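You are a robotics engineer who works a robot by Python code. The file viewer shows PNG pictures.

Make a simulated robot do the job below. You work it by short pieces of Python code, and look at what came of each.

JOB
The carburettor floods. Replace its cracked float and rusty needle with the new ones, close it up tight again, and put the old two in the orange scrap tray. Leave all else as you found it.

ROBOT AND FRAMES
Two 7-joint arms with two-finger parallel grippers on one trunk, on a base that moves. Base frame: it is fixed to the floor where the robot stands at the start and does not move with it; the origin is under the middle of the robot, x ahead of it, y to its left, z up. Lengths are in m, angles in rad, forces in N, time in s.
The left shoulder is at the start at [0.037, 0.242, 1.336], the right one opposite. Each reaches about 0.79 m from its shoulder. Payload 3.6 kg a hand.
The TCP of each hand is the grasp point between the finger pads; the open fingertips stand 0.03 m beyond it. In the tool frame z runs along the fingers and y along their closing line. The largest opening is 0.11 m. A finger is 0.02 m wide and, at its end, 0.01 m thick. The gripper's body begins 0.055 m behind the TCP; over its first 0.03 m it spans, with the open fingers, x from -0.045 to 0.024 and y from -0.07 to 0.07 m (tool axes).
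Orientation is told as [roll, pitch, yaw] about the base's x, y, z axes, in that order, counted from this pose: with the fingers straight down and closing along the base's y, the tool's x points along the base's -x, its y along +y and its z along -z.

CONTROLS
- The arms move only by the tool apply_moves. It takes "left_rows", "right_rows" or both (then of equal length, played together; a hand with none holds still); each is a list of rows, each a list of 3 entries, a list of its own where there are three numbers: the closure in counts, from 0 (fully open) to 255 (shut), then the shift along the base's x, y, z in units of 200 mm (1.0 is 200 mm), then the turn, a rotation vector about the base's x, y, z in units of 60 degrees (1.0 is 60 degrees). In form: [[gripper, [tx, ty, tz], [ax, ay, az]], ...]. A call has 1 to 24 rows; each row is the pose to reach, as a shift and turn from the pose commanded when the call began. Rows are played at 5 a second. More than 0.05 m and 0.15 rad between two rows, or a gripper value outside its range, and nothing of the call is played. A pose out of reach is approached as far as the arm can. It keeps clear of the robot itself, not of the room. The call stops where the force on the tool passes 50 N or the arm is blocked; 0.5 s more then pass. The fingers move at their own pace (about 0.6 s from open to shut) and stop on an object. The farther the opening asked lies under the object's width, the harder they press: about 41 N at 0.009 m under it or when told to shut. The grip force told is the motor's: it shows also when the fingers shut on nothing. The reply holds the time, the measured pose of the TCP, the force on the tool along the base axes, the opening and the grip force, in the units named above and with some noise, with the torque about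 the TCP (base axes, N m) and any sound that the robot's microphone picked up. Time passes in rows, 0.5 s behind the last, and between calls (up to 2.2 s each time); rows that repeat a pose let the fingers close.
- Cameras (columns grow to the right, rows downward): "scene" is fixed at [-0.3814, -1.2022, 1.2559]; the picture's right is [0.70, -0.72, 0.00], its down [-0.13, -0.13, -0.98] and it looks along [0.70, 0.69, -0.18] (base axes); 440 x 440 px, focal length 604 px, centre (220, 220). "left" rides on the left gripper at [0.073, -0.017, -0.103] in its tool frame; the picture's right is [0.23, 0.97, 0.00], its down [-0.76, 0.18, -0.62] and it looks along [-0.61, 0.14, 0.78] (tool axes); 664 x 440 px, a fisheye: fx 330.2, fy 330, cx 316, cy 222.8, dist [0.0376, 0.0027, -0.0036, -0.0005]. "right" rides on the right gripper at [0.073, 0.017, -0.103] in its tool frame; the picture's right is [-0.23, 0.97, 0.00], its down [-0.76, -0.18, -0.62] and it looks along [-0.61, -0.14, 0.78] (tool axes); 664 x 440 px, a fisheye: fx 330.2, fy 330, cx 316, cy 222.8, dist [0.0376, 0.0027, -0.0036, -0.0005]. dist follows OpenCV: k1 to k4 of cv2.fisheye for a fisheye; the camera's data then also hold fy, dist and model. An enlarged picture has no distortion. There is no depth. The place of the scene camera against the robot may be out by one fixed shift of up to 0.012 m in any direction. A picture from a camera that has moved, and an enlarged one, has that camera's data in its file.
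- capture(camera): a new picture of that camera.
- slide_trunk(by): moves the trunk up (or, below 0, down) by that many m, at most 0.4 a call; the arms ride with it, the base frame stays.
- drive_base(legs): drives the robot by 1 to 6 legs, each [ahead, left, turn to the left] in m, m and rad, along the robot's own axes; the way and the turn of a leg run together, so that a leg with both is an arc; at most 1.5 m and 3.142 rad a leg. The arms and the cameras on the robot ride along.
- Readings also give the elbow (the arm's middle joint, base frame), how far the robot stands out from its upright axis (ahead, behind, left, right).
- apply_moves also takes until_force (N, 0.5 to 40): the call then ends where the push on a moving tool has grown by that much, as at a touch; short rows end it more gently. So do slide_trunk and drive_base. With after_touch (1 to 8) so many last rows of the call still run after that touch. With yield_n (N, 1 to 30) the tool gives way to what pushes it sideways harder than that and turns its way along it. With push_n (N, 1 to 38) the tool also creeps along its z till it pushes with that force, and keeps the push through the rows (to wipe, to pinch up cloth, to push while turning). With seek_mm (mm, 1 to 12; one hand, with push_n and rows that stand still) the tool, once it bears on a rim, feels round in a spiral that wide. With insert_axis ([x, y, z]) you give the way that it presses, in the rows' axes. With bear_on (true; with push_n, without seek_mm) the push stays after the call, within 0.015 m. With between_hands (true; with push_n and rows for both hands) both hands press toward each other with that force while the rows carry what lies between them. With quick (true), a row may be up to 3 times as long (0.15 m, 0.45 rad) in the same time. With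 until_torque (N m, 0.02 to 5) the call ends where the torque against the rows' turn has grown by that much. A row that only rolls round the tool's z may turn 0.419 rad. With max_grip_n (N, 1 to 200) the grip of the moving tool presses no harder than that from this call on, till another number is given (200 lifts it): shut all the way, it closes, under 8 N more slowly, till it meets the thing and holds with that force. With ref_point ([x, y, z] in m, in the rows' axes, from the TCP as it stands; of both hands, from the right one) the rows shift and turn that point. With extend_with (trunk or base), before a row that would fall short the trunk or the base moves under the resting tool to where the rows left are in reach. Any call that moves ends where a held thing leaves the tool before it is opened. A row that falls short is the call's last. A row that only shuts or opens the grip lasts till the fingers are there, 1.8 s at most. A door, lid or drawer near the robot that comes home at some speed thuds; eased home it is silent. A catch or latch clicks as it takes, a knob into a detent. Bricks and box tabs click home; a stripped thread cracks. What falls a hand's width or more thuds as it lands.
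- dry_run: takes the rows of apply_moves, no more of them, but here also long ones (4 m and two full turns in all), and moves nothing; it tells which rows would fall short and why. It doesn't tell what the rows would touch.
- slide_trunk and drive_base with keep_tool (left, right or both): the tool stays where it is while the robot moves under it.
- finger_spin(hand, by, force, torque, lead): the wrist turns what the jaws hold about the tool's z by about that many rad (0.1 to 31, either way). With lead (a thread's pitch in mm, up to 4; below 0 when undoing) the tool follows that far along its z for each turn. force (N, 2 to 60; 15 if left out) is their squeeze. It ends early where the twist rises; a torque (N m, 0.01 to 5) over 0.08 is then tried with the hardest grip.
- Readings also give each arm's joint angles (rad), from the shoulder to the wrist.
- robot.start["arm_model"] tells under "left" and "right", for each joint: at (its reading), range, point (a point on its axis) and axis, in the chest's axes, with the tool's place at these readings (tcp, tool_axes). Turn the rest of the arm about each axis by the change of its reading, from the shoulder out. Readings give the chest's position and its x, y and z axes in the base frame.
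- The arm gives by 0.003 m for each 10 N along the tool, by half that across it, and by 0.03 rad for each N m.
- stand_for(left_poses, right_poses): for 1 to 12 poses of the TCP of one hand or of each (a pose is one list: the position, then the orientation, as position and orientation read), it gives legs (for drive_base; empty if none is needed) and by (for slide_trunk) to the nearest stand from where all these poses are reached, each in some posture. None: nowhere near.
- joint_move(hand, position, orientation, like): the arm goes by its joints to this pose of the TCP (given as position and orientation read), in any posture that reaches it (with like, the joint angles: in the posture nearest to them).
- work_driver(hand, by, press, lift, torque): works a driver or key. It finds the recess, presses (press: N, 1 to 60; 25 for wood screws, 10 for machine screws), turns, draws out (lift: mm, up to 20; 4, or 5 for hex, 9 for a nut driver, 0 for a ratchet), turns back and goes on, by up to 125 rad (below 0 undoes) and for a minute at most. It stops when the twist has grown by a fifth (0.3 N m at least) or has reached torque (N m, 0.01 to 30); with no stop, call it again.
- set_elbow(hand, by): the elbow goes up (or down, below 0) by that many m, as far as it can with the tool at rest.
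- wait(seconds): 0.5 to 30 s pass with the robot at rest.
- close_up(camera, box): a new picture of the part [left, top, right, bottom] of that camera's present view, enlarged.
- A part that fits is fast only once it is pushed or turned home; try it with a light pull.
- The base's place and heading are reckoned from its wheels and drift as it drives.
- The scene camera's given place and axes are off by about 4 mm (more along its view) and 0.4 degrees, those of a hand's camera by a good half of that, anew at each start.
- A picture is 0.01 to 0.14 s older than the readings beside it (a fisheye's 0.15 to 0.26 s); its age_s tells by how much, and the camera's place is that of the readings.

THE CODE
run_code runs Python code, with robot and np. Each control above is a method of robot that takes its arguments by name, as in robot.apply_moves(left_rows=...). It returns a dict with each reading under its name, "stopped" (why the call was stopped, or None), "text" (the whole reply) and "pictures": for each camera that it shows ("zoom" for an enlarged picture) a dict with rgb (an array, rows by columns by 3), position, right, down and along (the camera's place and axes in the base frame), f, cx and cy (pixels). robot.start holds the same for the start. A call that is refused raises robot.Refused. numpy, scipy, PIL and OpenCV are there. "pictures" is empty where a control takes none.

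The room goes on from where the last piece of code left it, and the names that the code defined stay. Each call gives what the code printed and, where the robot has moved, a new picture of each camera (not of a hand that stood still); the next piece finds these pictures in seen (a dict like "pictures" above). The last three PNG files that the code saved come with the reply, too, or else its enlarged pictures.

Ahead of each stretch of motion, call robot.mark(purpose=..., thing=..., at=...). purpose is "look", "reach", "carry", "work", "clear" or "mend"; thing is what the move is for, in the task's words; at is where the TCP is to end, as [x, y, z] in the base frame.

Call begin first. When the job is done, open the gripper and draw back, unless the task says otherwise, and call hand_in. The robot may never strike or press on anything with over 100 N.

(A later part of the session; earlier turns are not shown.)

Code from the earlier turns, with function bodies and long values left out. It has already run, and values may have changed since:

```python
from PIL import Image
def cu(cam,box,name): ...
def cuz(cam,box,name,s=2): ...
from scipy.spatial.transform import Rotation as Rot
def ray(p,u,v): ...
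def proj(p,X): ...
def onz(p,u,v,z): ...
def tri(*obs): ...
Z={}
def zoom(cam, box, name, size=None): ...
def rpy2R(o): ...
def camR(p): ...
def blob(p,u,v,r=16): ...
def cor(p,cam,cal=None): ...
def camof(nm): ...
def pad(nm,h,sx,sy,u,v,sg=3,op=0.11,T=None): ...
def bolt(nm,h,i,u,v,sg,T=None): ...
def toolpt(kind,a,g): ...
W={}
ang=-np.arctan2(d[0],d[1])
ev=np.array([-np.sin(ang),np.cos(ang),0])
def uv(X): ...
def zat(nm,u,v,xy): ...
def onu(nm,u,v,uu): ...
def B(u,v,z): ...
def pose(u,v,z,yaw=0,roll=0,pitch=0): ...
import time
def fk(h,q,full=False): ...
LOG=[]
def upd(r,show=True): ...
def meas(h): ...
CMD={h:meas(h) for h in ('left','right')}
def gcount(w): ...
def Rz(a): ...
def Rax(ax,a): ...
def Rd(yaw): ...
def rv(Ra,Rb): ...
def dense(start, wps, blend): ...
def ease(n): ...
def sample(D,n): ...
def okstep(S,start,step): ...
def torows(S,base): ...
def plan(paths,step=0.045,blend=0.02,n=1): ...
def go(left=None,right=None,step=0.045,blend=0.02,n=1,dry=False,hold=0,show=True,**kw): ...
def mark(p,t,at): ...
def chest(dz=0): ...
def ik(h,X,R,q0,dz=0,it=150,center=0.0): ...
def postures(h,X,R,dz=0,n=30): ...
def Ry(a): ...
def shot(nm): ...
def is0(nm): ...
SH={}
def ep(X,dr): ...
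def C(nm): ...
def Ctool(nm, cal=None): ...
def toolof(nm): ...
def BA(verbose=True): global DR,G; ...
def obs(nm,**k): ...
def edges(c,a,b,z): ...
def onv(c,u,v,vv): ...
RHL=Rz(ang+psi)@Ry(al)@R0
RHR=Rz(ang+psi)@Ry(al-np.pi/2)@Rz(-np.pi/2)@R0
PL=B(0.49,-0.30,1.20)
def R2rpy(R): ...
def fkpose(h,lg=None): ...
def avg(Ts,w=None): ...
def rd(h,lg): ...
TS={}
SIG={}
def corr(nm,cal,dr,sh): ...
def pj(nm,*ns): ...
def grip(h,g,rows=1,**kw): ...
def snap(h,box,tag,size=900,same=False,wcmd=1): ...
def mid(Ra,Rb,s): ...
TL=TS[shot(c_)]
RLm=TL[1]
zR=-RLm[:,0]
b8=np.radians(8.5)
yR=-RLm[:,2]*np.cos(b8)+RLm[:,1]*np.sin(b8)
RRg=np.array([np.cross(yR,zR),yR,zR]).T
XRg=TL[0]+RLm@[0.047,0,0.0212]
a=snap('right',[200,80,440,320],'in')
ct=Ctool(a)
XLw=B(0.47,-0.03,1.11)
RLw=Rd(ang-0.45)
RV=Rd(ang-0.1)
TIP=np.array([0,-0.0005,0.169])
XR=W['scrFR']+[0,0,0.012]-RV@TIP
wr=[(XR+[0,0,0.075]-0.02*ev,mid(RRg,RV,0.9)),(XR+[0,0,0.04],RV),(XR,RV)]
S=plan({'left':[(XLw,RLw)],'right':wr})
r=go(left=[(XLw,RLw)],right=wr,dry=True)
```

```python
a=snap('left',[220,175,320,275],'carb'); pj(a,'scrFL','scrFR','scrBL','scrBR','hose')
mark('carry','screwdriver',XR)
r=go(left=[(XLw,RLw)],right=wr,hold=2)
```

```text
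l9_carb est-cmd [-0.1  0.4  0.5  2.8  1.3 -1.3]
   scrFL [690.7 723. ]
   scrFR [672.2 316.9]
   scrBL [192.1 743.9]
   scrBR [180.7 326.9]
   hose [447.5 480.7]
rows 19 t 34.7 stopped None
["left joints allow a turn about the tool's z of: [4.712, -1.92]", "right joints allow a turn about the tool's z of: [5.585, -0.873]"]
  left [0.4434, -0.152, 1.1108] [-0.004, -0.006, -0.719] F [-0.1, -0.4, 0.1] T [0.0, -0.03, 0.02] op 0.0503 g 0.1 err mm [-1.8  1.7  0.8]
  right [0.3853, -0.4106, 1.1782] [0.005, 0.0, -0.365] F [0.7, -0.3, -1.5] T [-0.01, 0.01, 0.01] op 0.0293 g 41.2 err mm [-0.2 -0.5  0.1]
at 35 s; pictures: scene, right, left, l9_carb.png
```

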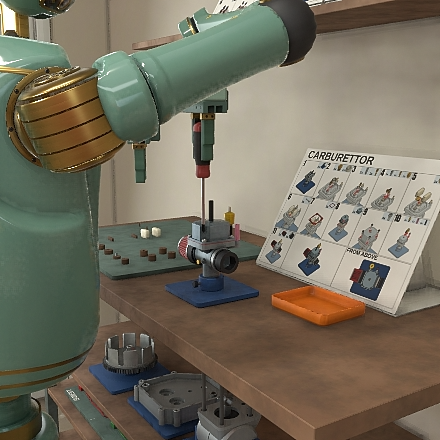

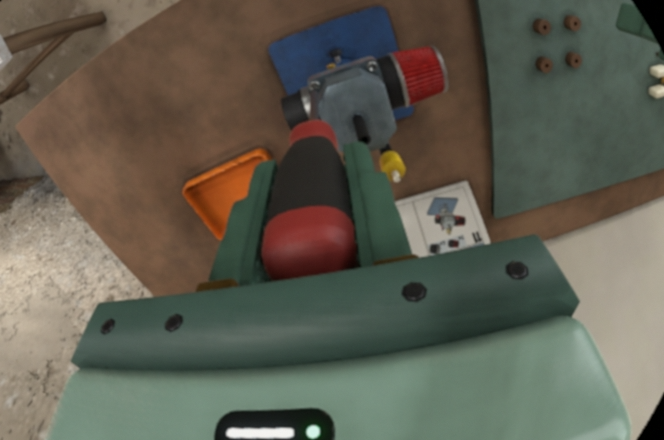

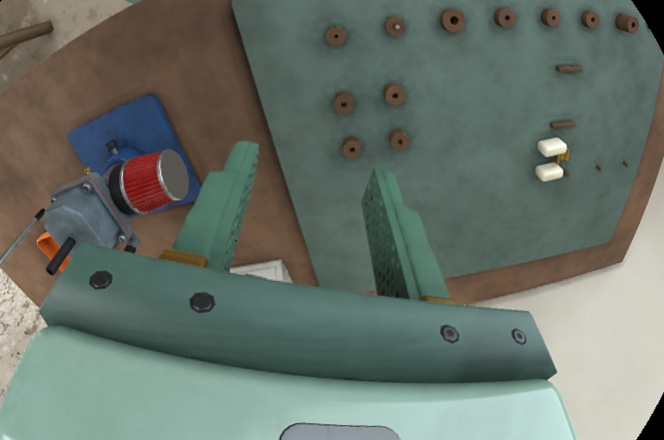

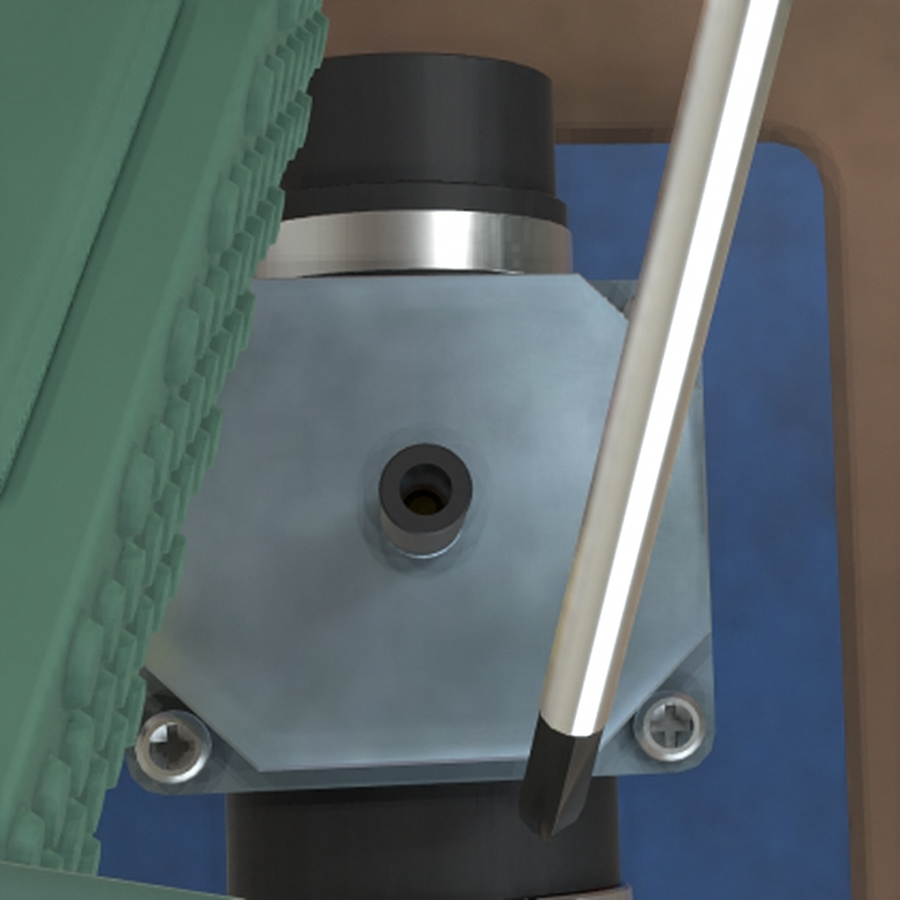

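```python
obs('l9_carb',scrFL=(670,724),scrBL=(172,746),hose=(426,488))
a=snap('scene',[170,195,245,270],'tip')
b=snap('right',[295,45,395,145],'tip',same=True)
c_=snap('left',[15,155,145,285],'tip',same=True)
for nm in (a,b,c_): print(nm); pj(nm,'scrFL','scrFR','scrBL','hose')
```

```text
s10_tip
r10_tip est-cmd [-0.2 -0.1 -0.7  3.4 -0.9  1.9]
l10_tip est-cmd [-2.   1.9  0.7 -7.2 -1.9  0.5]
s10_tip
   scrFL [243.8 476.4]
   scrFR [411.2 535.3]
   scrBL [569.4 433.9]
   hose [491.3  66.4]
r10_tip
   scrFL [663.6 215.1]
   scrFR [189.4 409.4]
   scrBL [792.5 762.3]
   hose [572.1 847.4]
l10_tip
   scrFL [562.2 301.3]
   scrFR [341.3 359.6]
   scrBL [774.2 538.3]
   hose [305.1 706.2]
at 35 s; pictures: s10_tip.png, r10_tip.png, l10_tip.png
```

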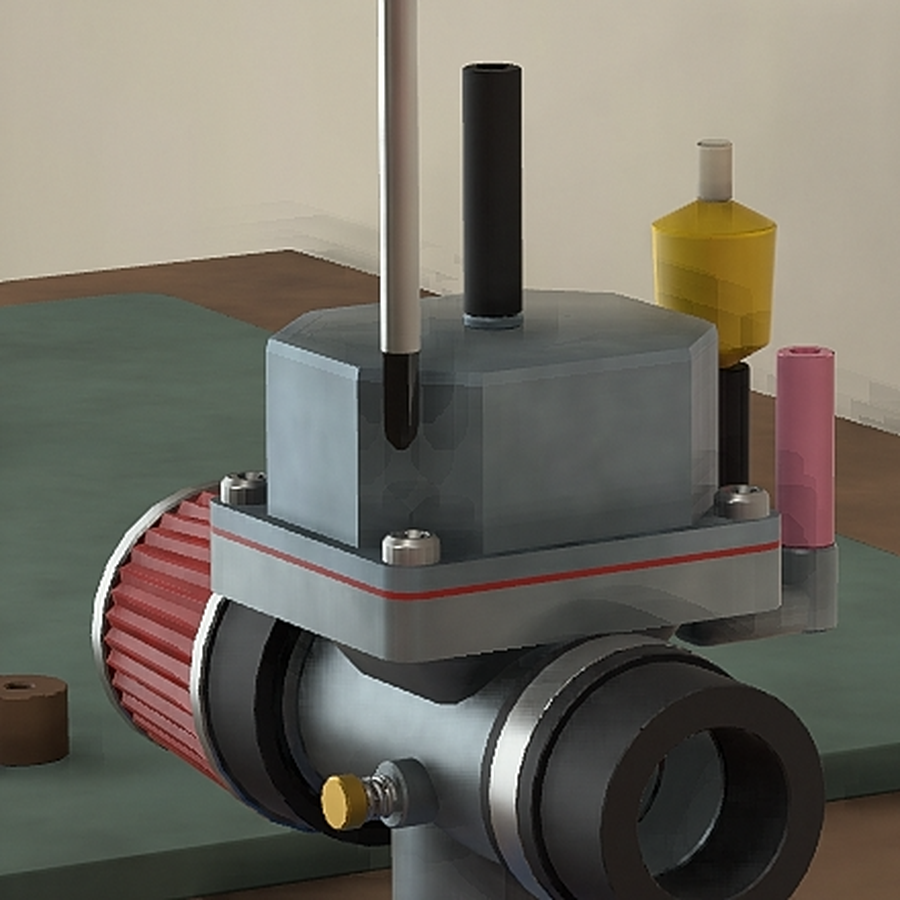

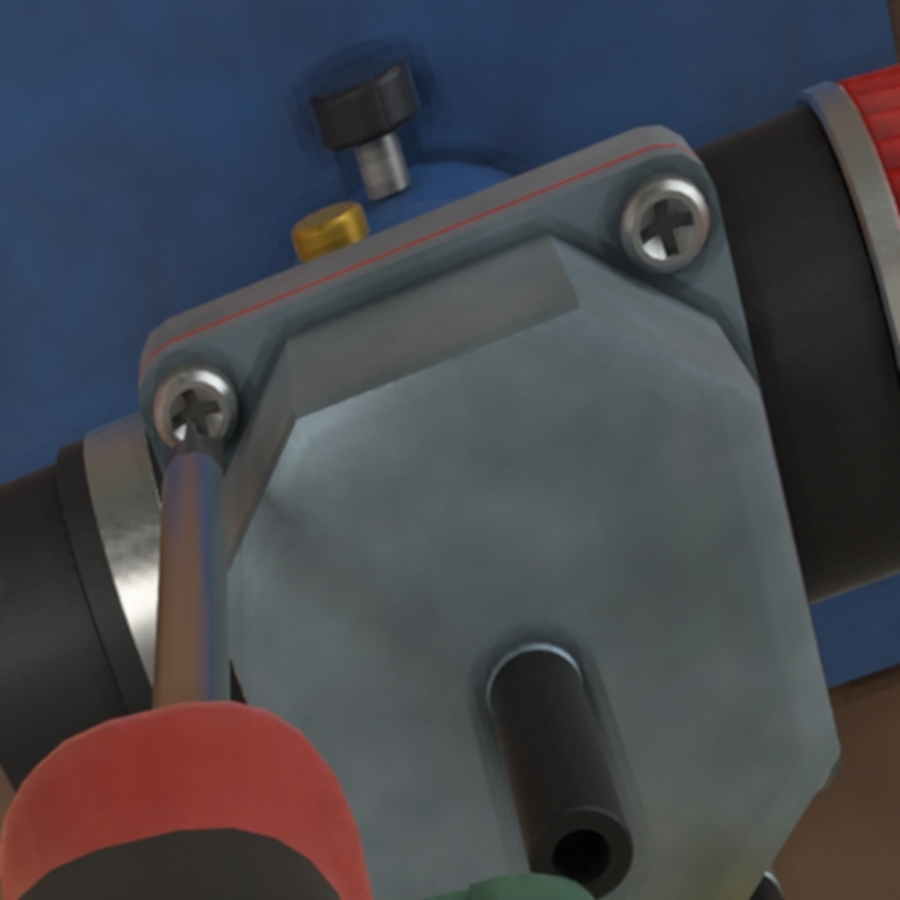

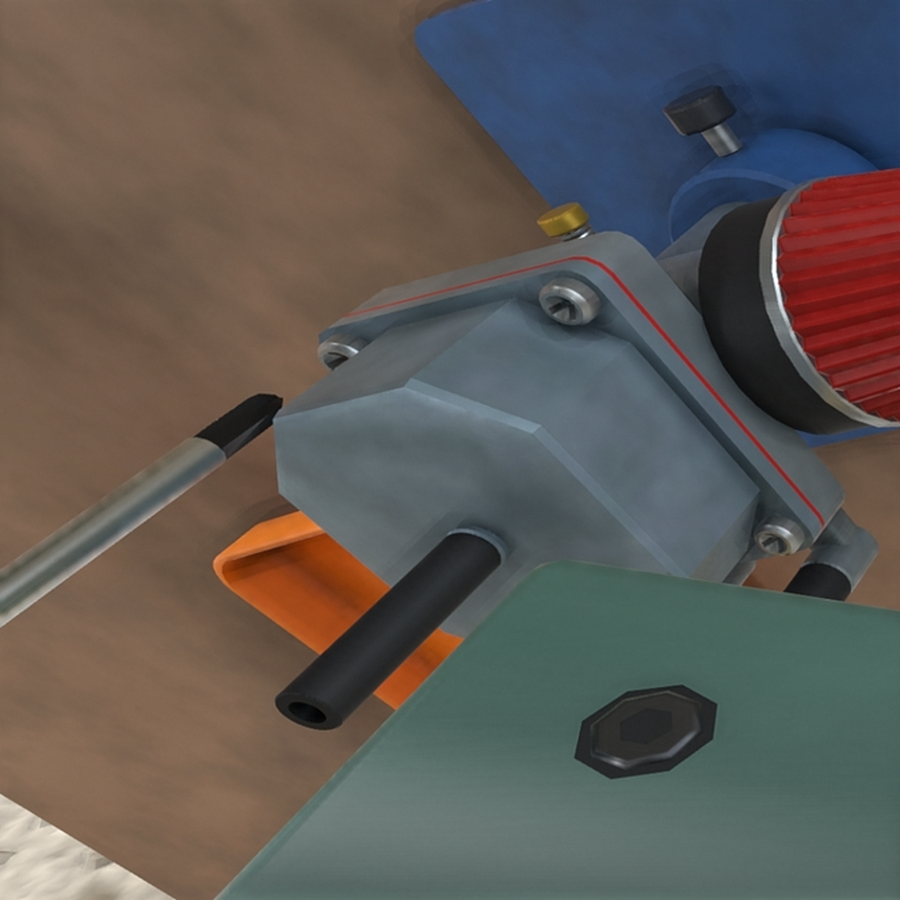

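```python
obs('s10_tip',tip10=(402,450),band10=(401,350),scrFR=(411,536),hose=(492,67))
obs('r10_tip',scrFL=(666,228),scrFR=(195,412),hose=(581,854),band10=(193,482))
obs('l10_tip',scrFL=(563,305),scrFR=(338,357),scrBL=(771,541),hose=(307,711),tip10=(281,401),band10=(209,449))
s=BA()
for n in ('scrFL','scrFR','scrBL','scrBR','tip10','band10','sh_a','sh_c'): print(n,uv(W[n]))
def tp(s): return TS[s][0]+SH[s][:3]*SIG.get(s,1),Rot.from_rotvec(SH[s][3:]*SIG.get(s,1)).as_matrix()@TS[s][1]
T=tp('r10')
for n in ('tip10','band10'): print(n,T[1].T@(W[n]-T[0]),CMD['right'][1].T@(W[n]-CMD['right'][0]))
```

```text
rms 0.43 [(('scrFR', 'l10_tip'), np.float64(2.3))]
{'scene': array([-0.0008,  0.0113, -0.0046, -0.0026,  0.0004,  0.0023]), 'left': array([ 0.0011, -0.0028,  0.0022,  0.0003,  0.0003, -0.0013]), 'right': array([ 0.0014, -0.001 ,  0.0002, -0.0005, -0.0011, -0.0001])} [ 0.0098  0.0008  0.03    0.0459  0.0252  0.0233 -0.0641] [-0.0007 -0.003  -0.0057]
{'l': array([-0. , -0.1,  0.3, -0.9, -0. ,  0.5]), 'l1': array([ 0.3, -0.3, -0.2, -0.2, -0.2, -0.1]), 'r': array([ 0.1, -0. ,  0.1,  0.1, -0.2, -0.2]), 'r2': array([-0.2, -0.2, -0.1, -1.1,  1. ,  2. ]), 'l4': array([ 0. , -0.1,  0. , -0. , -0. ,  0. ]), 'r4': array([ 0.5,  0. ,  0.2,  0.2, -0.7, -0.3]), 'l10': array([-0.1,  0.1, -0.1,  0.3, -0. , -0. ]), 'l6': array([ 0.2,  0.5,  0. ,  0.2, -0. , -0.1]), 'l9': array([-0.8,  0.1,  0. ,  0.2,  0.9, -0. ]), 'r10': array([-0.1, -0. ,  0. , -0. ,  0.2,  0.2])}
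scrFL [ 0.4793 -0.2411  0.9968]
scrFR [ 0.4811 -0.2933  0.9968]
scrBL [ 0.5414 -0.2392  0.9968]
scrBR [ 0.5434 -0.2913  0.9968]
tip10 [ 0.4802 -0.2927  1.0107]
band10 [ 0.4798 -0.2928  1.0263]
sh_a [ 0.4991 -0.0084  0.9039]
sh_c [0.5495 0.0413 0.9039]
tip10 [-0.     -0.0002  0.1669] [0.0004 0.0002 0.1674]
band10 [ 0.0004 -0.0002  0.1513] [0.0008 0.0001 0.1517]
at 35 s; pictures: none, as the robot has not moved
```

```python
TIP=np.array([0.0002,0.0,0.1672])
X=CMD['right'][0]+(W['scrFR']+[0,0,0.005]-W['tip10'])
mark('work','front right bowl screw',X)
r=go(right=[(X,RV)],step=0.01)
def drv(by,press=12,**k):
    r=robot.work_driver(hand='right',by=by,press=press,**k); upd(r,'right')
    print([l for l in r['text'].split('\n') if not l.startswith(('time_s','left_','right_','trunk','robot x','stands','chest'))]); print(r['right_joint angles'])
    CMD['right']=avg([meas('right'),fkpose('right')]); return r
r=drv(-30)
a=snap('scene',[170,195,245,270],'u')
```

```text
rows 1 t 35.4 stopped None
["right joints allow a turn about the tool's z of: [5.585, -0.873]"]
  right [0.3861, -0.4123, 1.1683] [0.002, 0.0, -0.369] F [-0.1, -0.4, -1.5] T [0.01, 0.03, -0.01] op 0.0293 g 41.5 err mm [-0.1 -1.5 -0.9]
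Traceback (most recent call last):
  File "code46", line 10, in <module>
    r=drv(-30)
  File "code46", line 7, in drv
    r=robot.work_driver(hand='right',by=by,press=press,**k); upd(r,'right')
Refused: null is not a number from 0 to 20
at 35 s; pictures: scene, right
```

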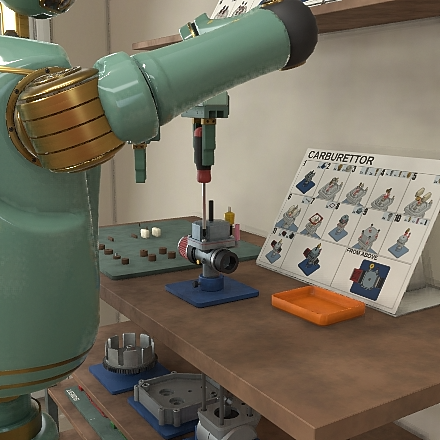

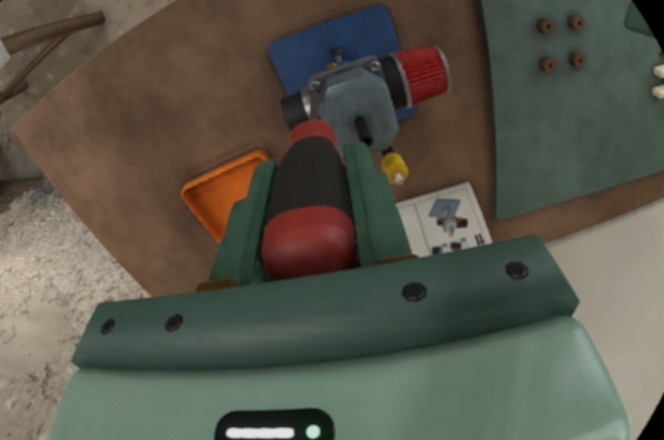

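```python
a=snap('scene',[165,195,240,270],'u0'); pj(a,'scrFR'); print(proj(C(a),W['scrFR']+[0,0,0.005]))
def drv(by,press=12,lift=4,torque=4):
    r=robot.work_driver(hand='right',by=by,press=press,lift=lift,torque=torque); upd(r,'right')
    print([l for l in r['text'].split('\n') if not l.startswith(('time_s','left_','right_','trunk','robot x','stands','chest'))]); print(r['right_joint angles'])
    CMD['right']=avg([meas('right'),fkpose('right')]); return r
r=drv(-30)
a=snap('scene',[165,195,240,270],'u')
```

```text
s11_u0
   scrFR [470.4 535.7]
[470.1505 504.4705]
t 97.3 stopped None
  right [0.3887, -0.4115, 1.1672] [0.003, 0.004, -0.104] F [0.8, 0.8, -1.2] T [-0.01, 0.0, -0.01] op 0.0293 g 41.0
['turned: -9.826']
[2.18, 0.113, -1.705, 1.627, -1.632, 1.782, -2.375]
s12_u
at 97 s; pictures: scene, right, s11_u0.png, s12_u.png
```

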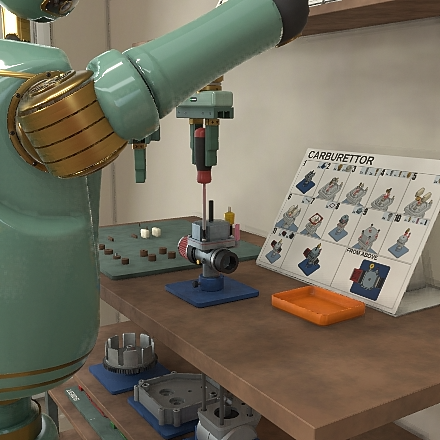

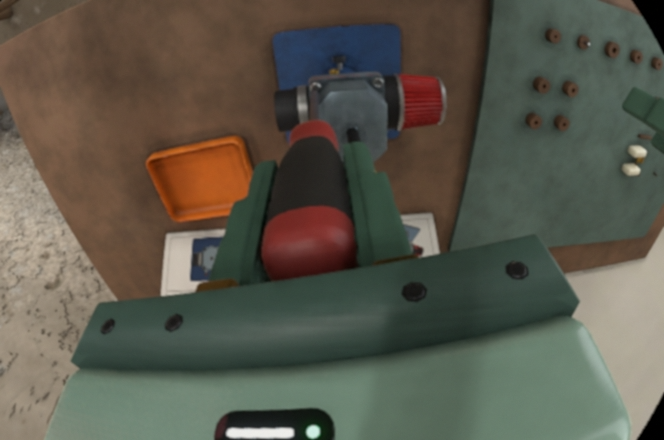

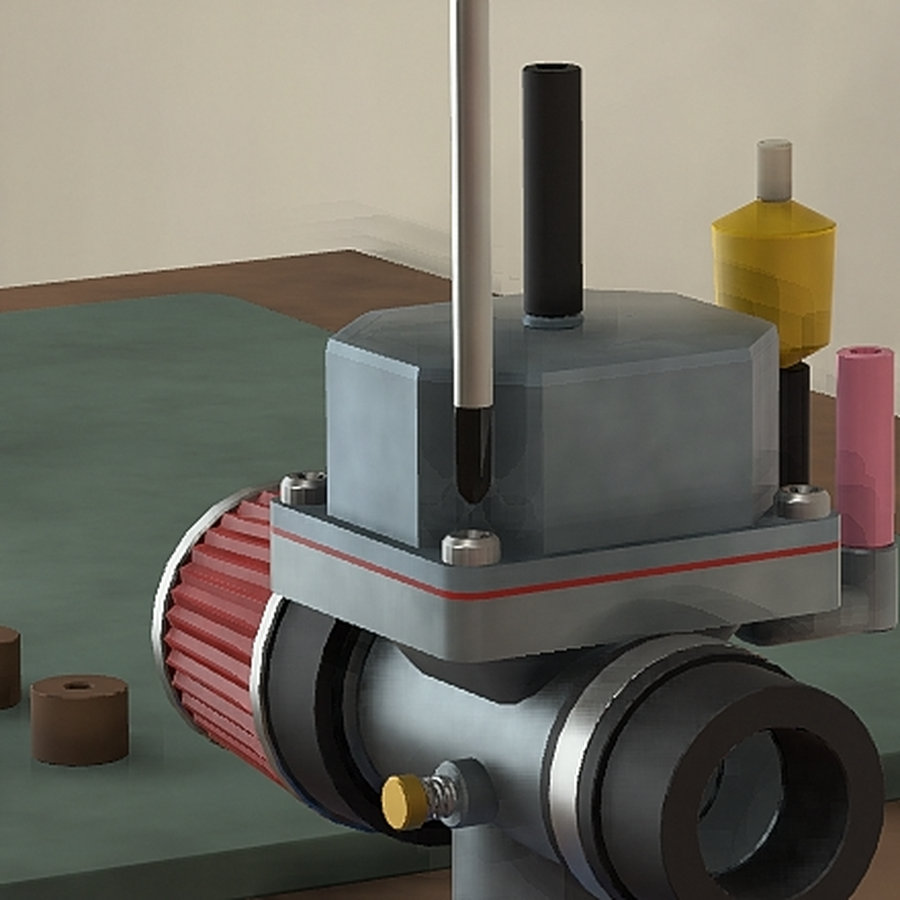

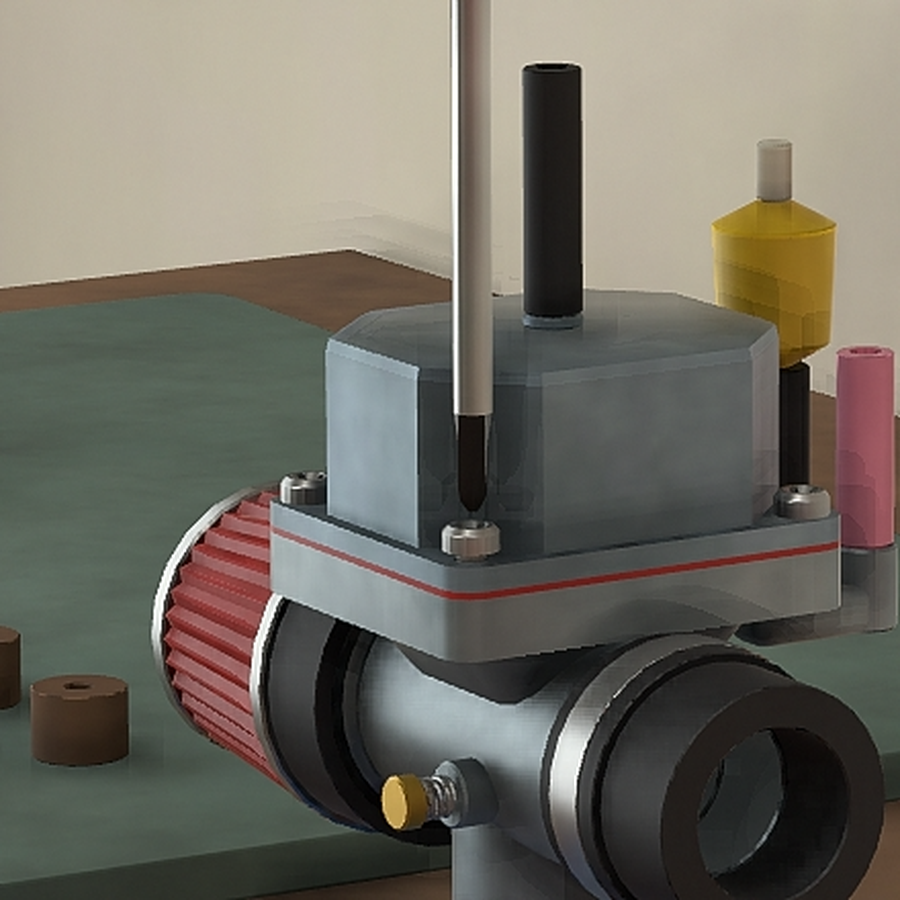

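```python
RV=Rd(ang-1.75)
X=W['scrFR']+[0,0,0.0014+0.004]-RV@TIP
mark('work','front right bowl screw',X)
r=go(right=[(X,RV)],step=0.01)
a=snap('scene',[165,195,240,270],'u0')
t0=time.time(); r=drv(-60); print(time.time()-t0)
a=snap('scene',[165,195,240,270],'u')
```

```text
rows 17 t 101.0 stopped None
["right joints allow a turn about the tool's z of: [3.491, -2.443]"]
  right [0.3848, -0.4117, 1.168] [-0.005, -0.002, -2.014] F [-0.2, -0.8, -0.2] T [-0.01, 0.02, 0.01] op 0.0293 g 40.8 err mm [-1.1 -1.1 -1.4]
s13_u0
t 155.0 stopped None
  right [0.3863, -0.4134, 1.169] [0.005, 0.004, -0.265] F [-0.2, 0.0, -0.2] T [0.01, -0.03, -0.01] op 0.0293 g 40.3
['turned: -15.324']
[2.22, 0.113, -1.747, 1.634, -1.571, 1.73, -2.21]
154.07514476776123
s14_u
at 155 s; pictures: scene, right, s13_u0.png, s14_u.png
```

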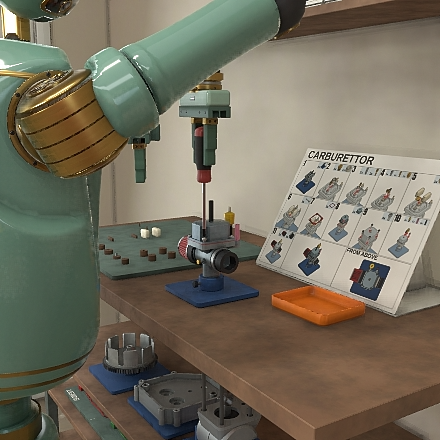

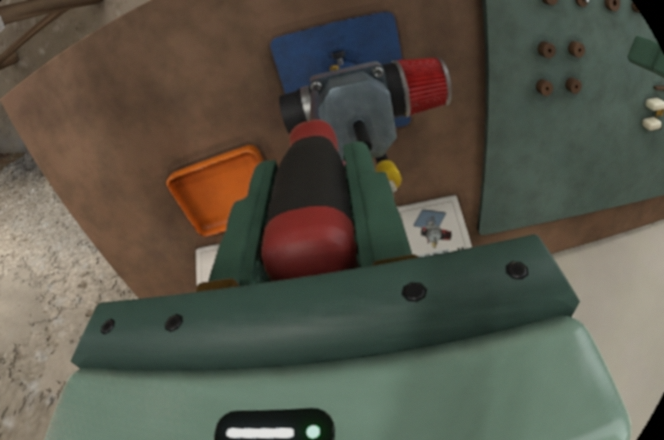

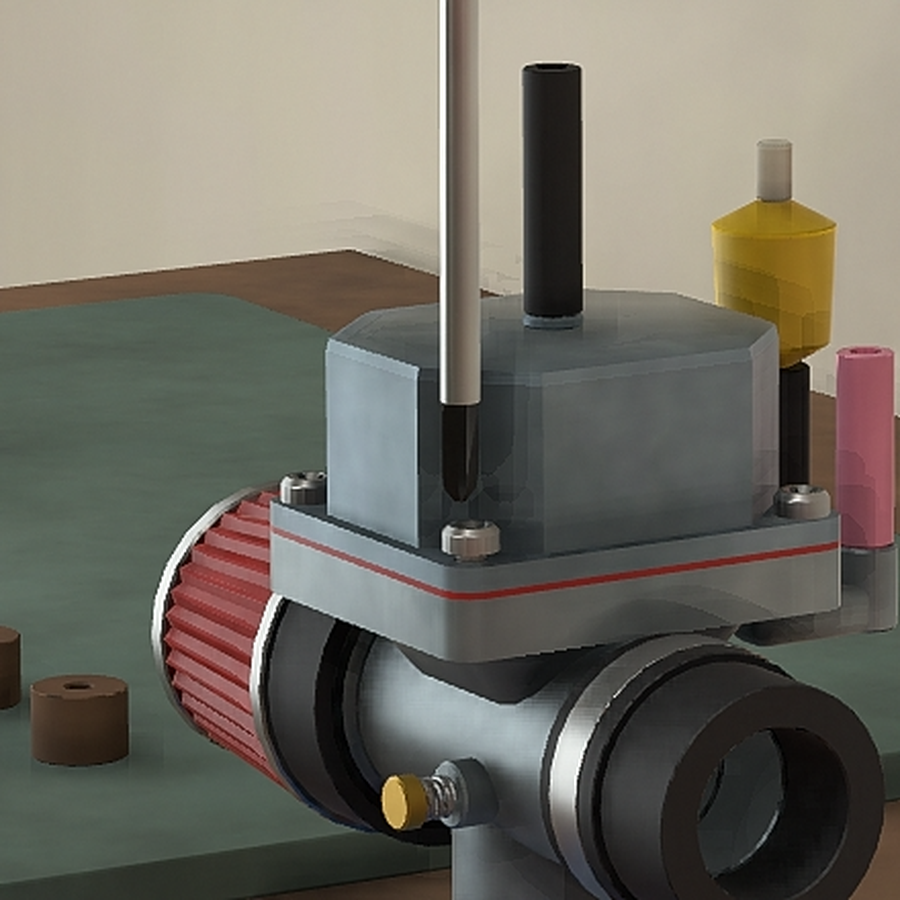

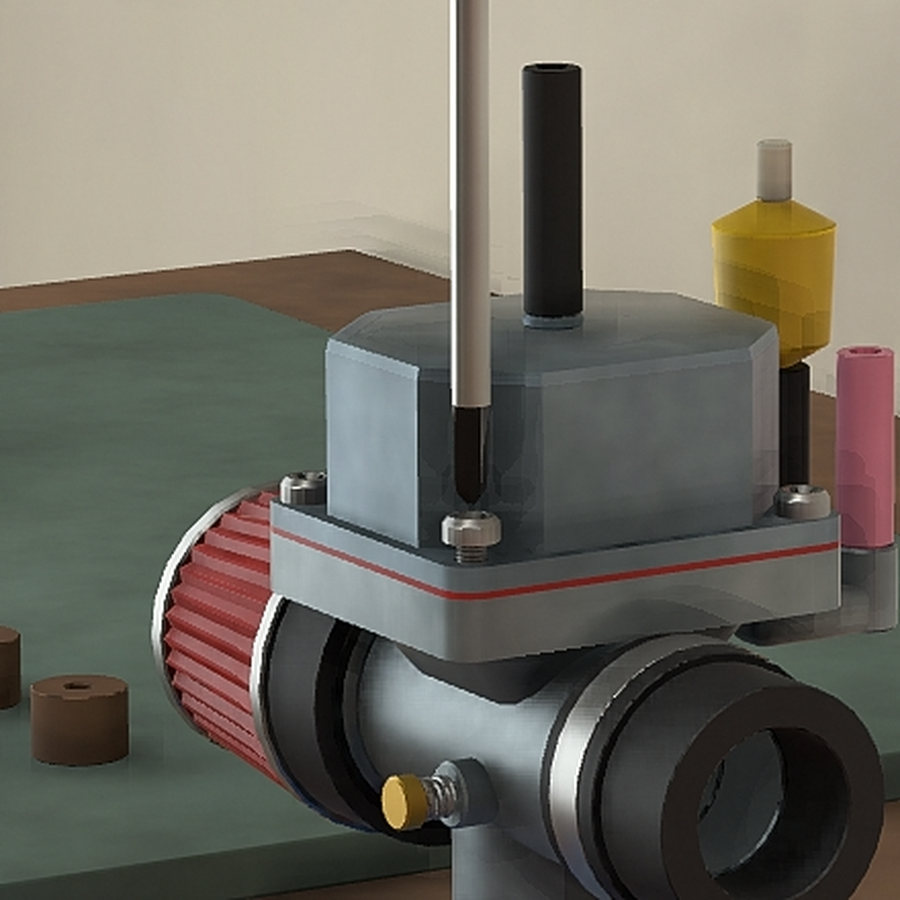

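```python
RV=Rd(R2rpy(CMD['right'][1])[2])
X=W['scrFR']+[0,0,0.003+0.004]-RV@TIP
r=go(right=[(X,RV)],step=0.01)
r=drv(-60)
a=snap('scene',[165,195,240,270],'u')
```

```text
rows 1 t 155.7 stopped None
["right joints allow a turn about the tool's z of: [5.236, -0.698]"]
  right [0.3865, -0.4089, 1.1713] [-0.008, -0.001, -0.265] F [-0.4, 0.1, -0.5] T [-0.03, 0.0, -0.05] op 0.0293 g 41.0 err mm [0.4 1.6 0.3]
t 172.0 stopped the grip bears no more twist
  right [0.3872, -0.4111, 1.1638] [0.002, -0.008, -3.067] F [0.0, -0.4, -2.3] T [-0.04, 0.07, -0.04] op 0.0297 g 41.2
['turned: -0.07', 'stopped: the grip bears no more twist']
[2.211, 0.096, -1.756, 1.618, -1.573, 1.733, 0.59]
s15_u
at 172 s; pictures: scene, right, s15_u.png
```

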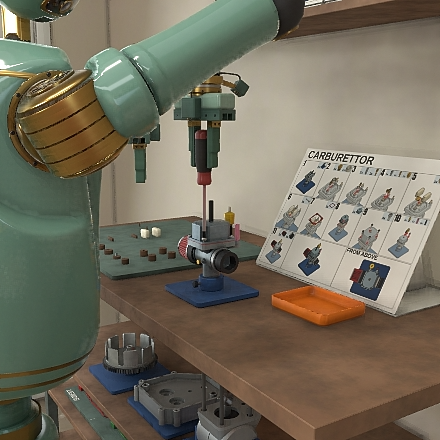

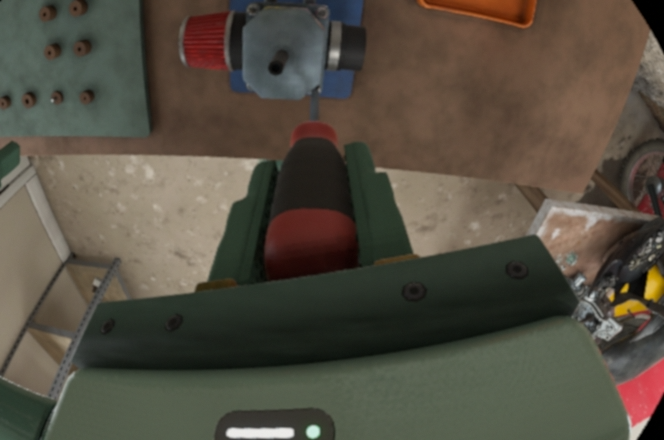

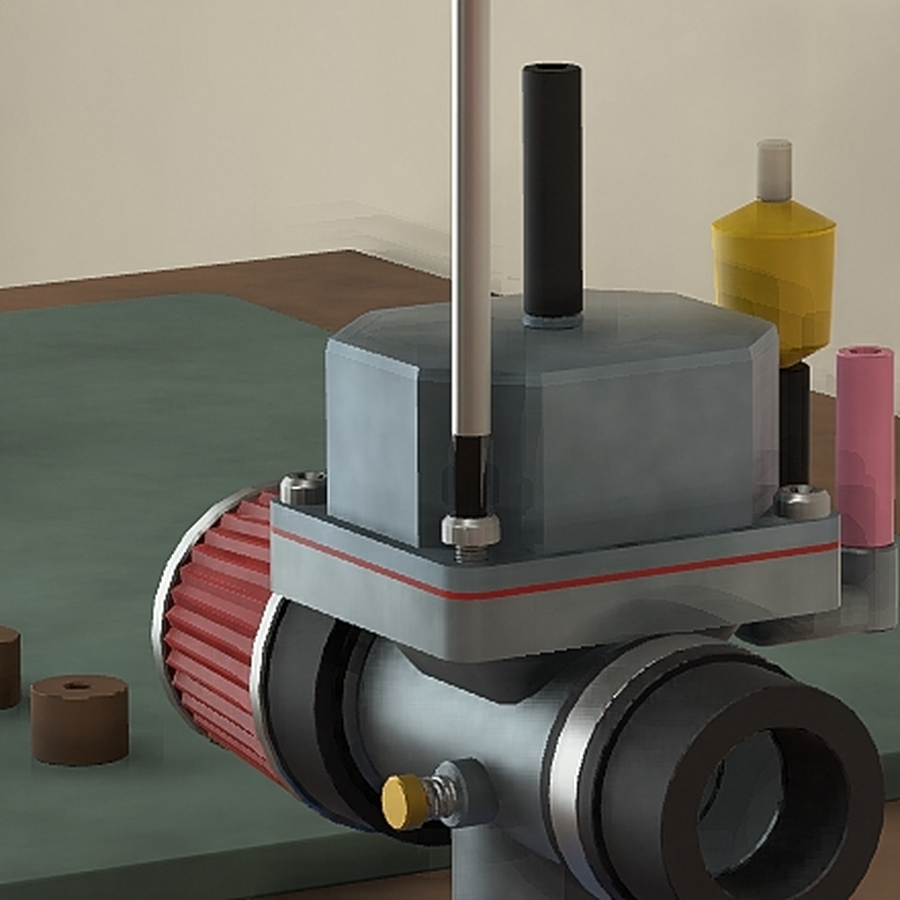

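```python
a=snap('scene',[190,220,220,250],'u')
b=snap('right',[215,0,395,180],'tip',same=True)
c_=snap('left',[20,165,110,255],'tip',same=True)
print(LOG[-1]['right_wrist_torque'],LOG[-1].keys())
```

```text
s16_u
r16_tip est-cmd [ 0.2  0.1 -0.3  0.4 -0.1 -0.6]
l16_tip est-cmd [-1.4  2.1  0.7 -6.7 -1.7  2.3]
[-0.04, 0.07, -0.04] dict_keys(['stopped', 'text', 'time_s', 'left_position', 'left_orientation', 'left_wrist_force', 'left_wrist_torque', 'left_opening', 'left_grip_force', 'left_joint angles', 'left_elbow', 'right_position', 'right_orientation', 'right_wrist_force', 'right_wrist_torque', 'right_opening', 'right_grip_force', 'right_joint angles', 'right_elbow', 'trunk travel left (down, up)', 'robot x, y, heading', 'stands out', 'chest position', 'chest axes', 'turned'])
at 172 s; pictures: s16_u.png, r16_tip.png, l16_tip.png
```

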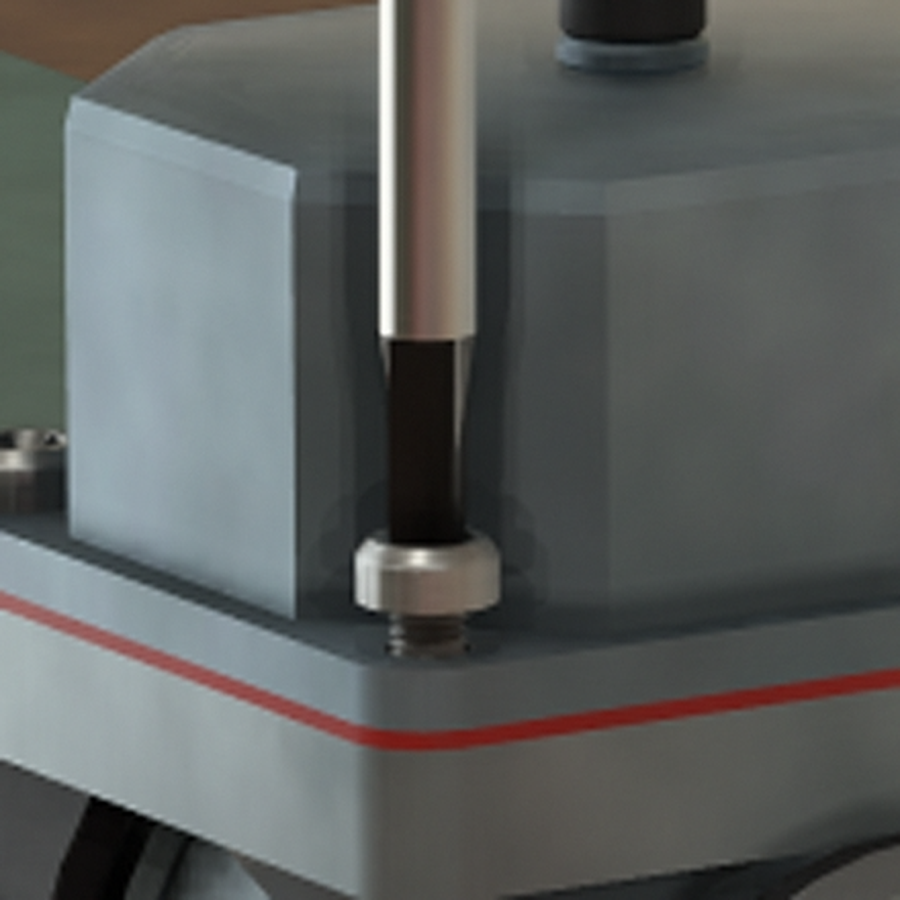

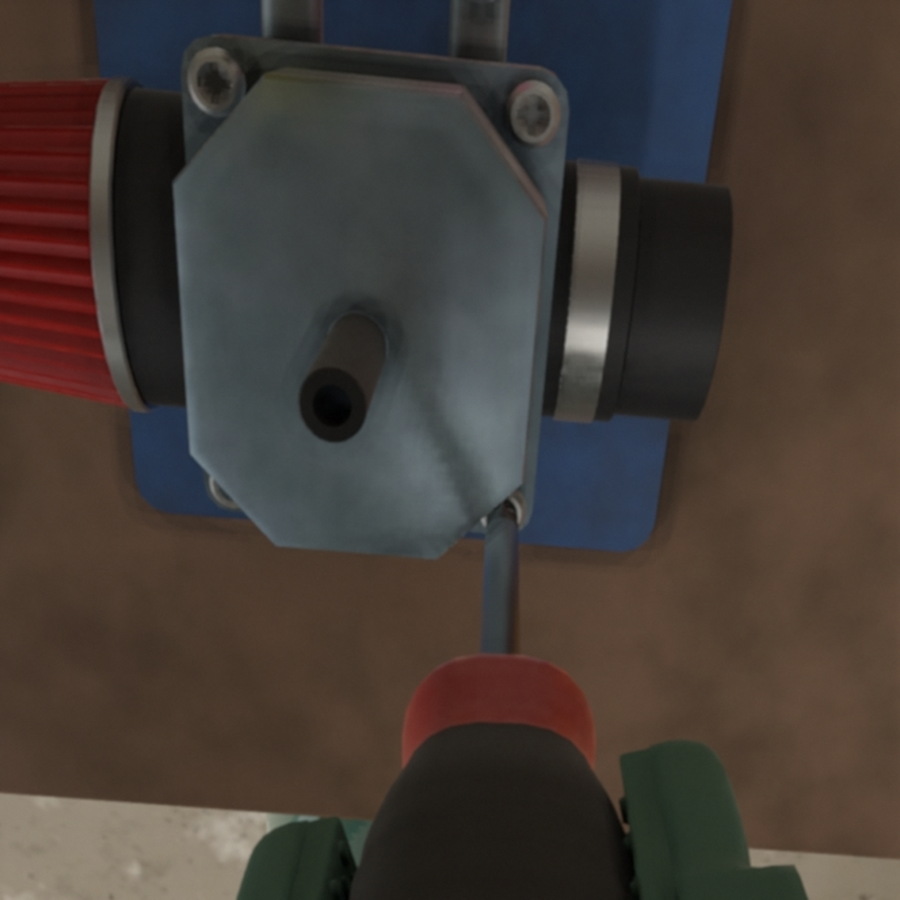

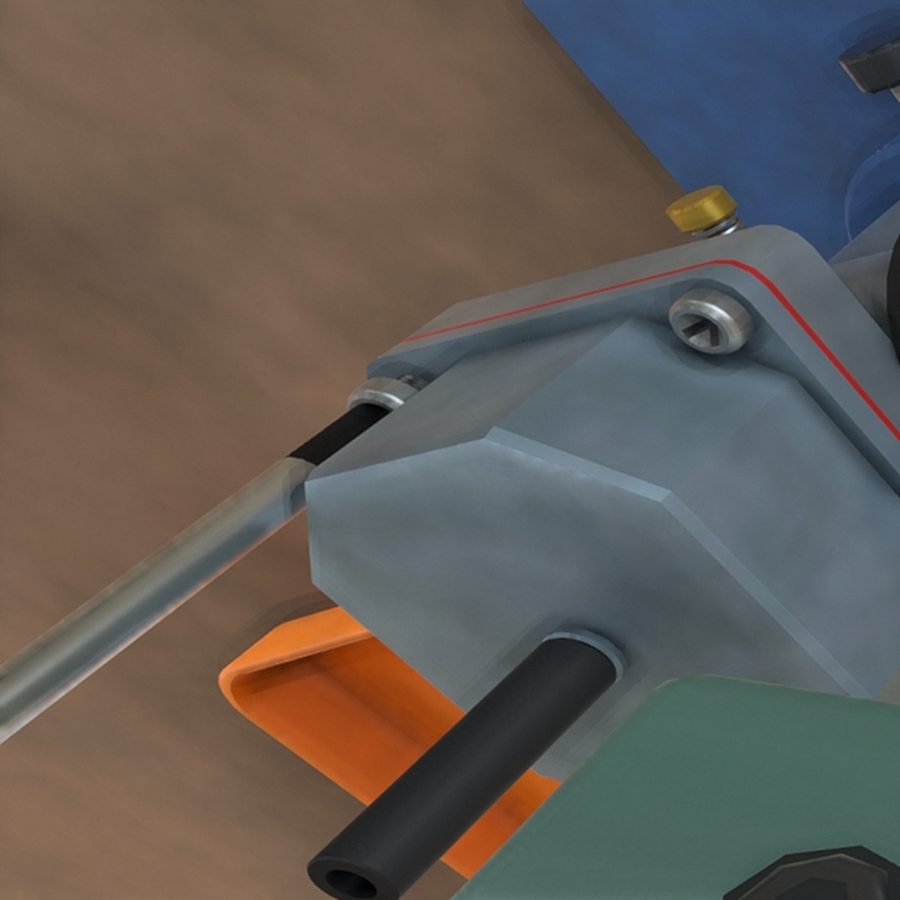

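```python
def txt(r): return [l for l in r['text'].split('\n') if not l.startswith(('time_s','left_','right_','trunk','robot x','stands','chest'))]
def stroke(yaws,**kw):
    rows=[[255,[0,0,0],[0,0,float(y/(np.pi/3))]] for y in yaws]
    r=robot.apply_moves(right_rows=rows,**kw); upd(r,'right'); print(txt(r)); CMD['right']=avg([meas('right'),fkpose('right')]); return r
r=stroke([0.1,0.25,0.45,0.7,1.0,1.35,1.7,2.05,2.4,2.75,3.0,3.14],push_n=8,until_torque=0.4)
a=snap('scene',[190,220,220,250],'u')
```

```text
t 172.9 stopped stopped in row 2 (right hand): the torque grew by the amount asked; the commanded pose is now the measured one
  right [0.3894, -0.4109, 1.1641] [0.0, -0.01, -3.035] F [0.1, -0.1, -0.3] T [0.04, -0.1, 0.02] op 0.031 g 40.9
["right joints allow a turn about the tool's z of: [2.443, -3.491]", 'stopped in row 2 (right hand): the torque grew by the amount asked; the commanded pose is now the measured one']
s17_u
at 173 s; pictures: scene, s17_u.png
```

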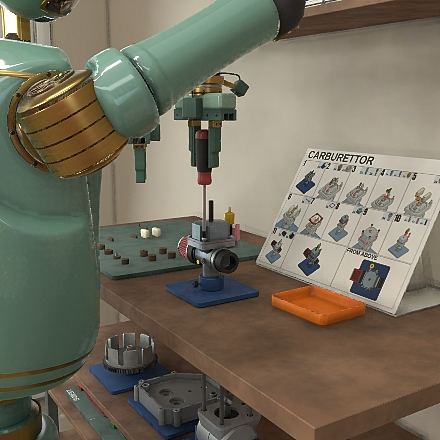

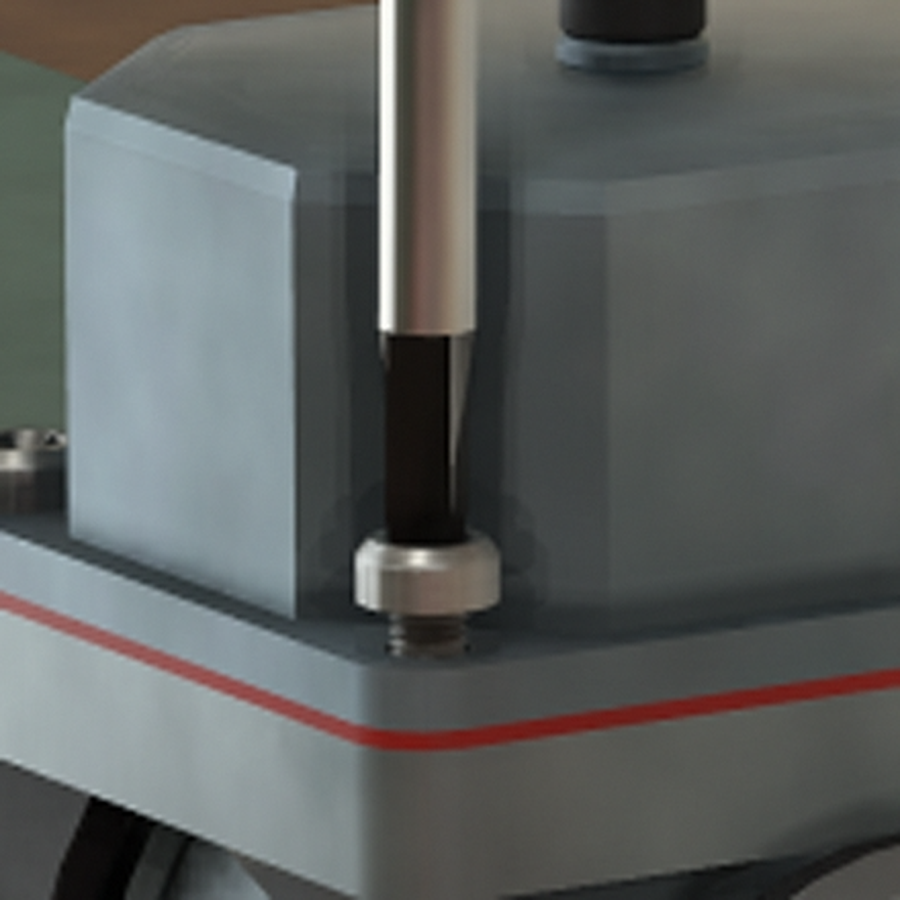

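```python
ims=[Image.fromarray(Z[k]['rgb'][480:590,425:515]).resize((360,440),Image.LANCZOS) for k in ('s11_u0','s12_u','s14_u','s15_u')]
o=Image.new('RGB',(1440,440))
for i,m in enumerate(ims): o.paste(m,(360*i,0))
o.save('cmp.png')
for k in ('s11_u0','s12_u','s14_u','s15_u'):
    g=Z[k]['rgb'][505:575,484:497].astype(float).mean((1,2)); dg=np.diff(g); i=np.argmin(dg[25:])+25
    w=-dg[i-2:i+3].clip(None,0); print(k,505+(w*np.arange(i-2,i+3)).sum()/w.sum())
b=snap('right',[215,60,415,290],'grip')
```

```text
s11_u0 563.1021341463414
s12_u 552.995933306222
s14_u 543.859678499665
s15_u 543.0501036627505
r18_grip est-cmd [ 0.  -0.1 -0.3 -0.8 -0.3 -0.1]
at 173 s; pictures: cmp.png, r18_grip.png
```

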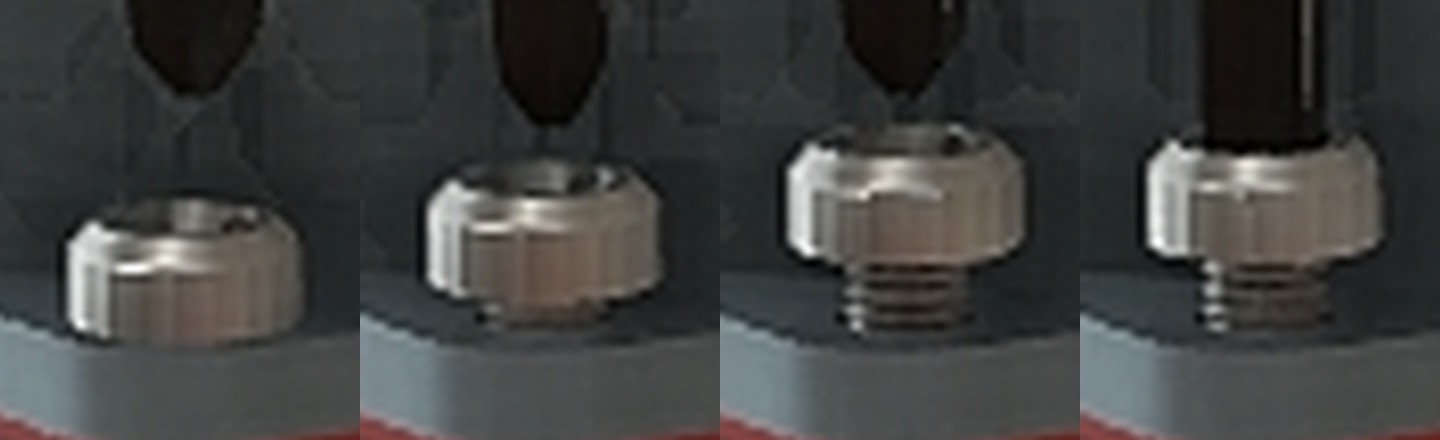

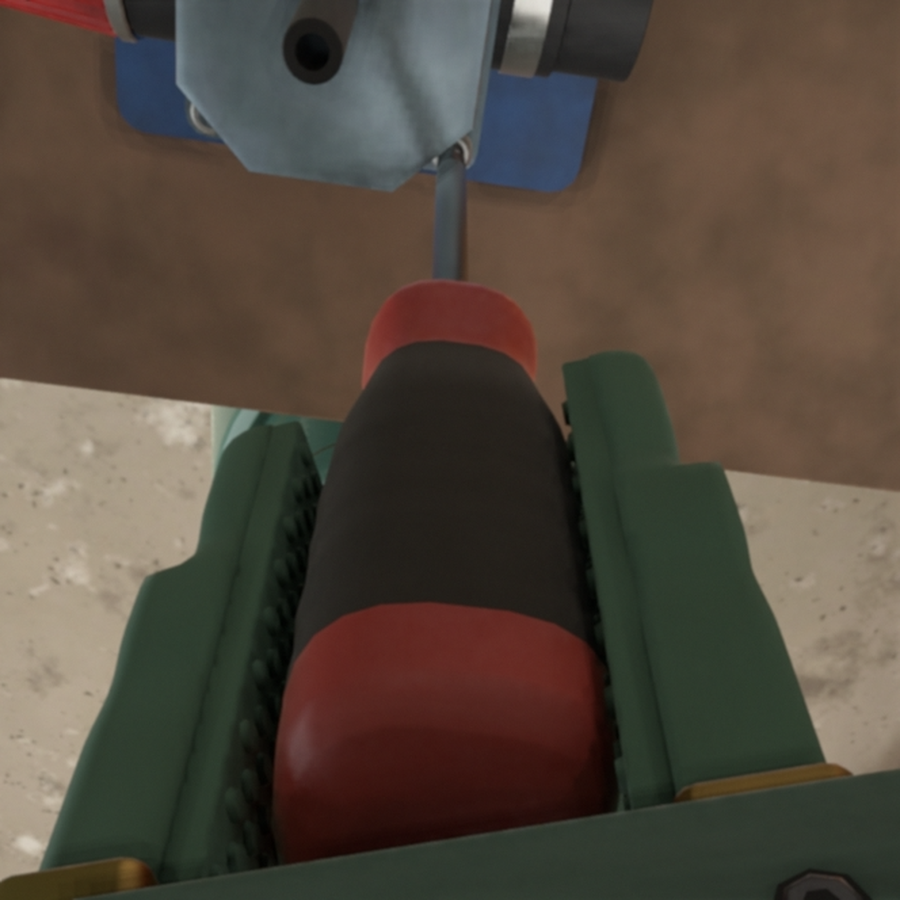

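```python
def to_screw(n,h=0.006,yaw=None,zc=1.034):
    global RV
    RV=Rd(R2rpy(CMD['right'][1])[2] if yaw is None else yaw)
    tip=CMD['right'][0]+CMD['right'][1]@TIP; tgt=W[n]+[0,0,h]
    wp=[(CMD['right'][0]+[0,0,0.008],CMD['right'][1]),(np.r_[tip[:2],zc+0.004]-RV@TIP,RV),(np.r_[tgt[:2],zc+0.004]-RV@TIP,RV),(tgt-RV@TIP,RV)]
    mark('carry','screwdriver',wp[-1][0])
    return go(right=wp,step=0.02,blend=0.008,hold=2)
r=to_screw('scrBR',yaw=-3.0)
a=snap('scene',[205,205,250,250],'u'); print(proj(C(a),W['scrBR']),proj(C(a),W['scrBR']+[0,0,0.006]))
b=snap('right',[285,55,345,115],'tip',same=True); print(proj(C(b),W['scrBR']),proj(C(b),W['scrBR']+[0,0,0.006]),proj(Ctool(b),TIP),proj(Ctool(b),TIP-[0,0,0.0156]))
```

```text
rows 12 t 175.6 stopped None
["right joints allow a turn about the tool's z of: [2.618, -3.316]"]
  right [0.4465, -0.4236, 1.1688] [0.003, -0.001, -3.003] F [0.3, 0.1, -1.2] T [-0.01, 0.02, -0.02] op 0.0309 g 40.6 err mm [ 0.1  1.5 -1.2]
s19_u
[538.9168 616.466 ] [539.0106 555.7294]
r19_tip est-cmd [-0.6  1.2 -1.2 -4.2  0.9 -2.1]
[454.2908 486.6839] [454.4019 509.1282] [451.     514.4343] [450.2229 576.6976]
at 176 s; pictures: scene, right, s19_u.png, r19_tip.png
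```

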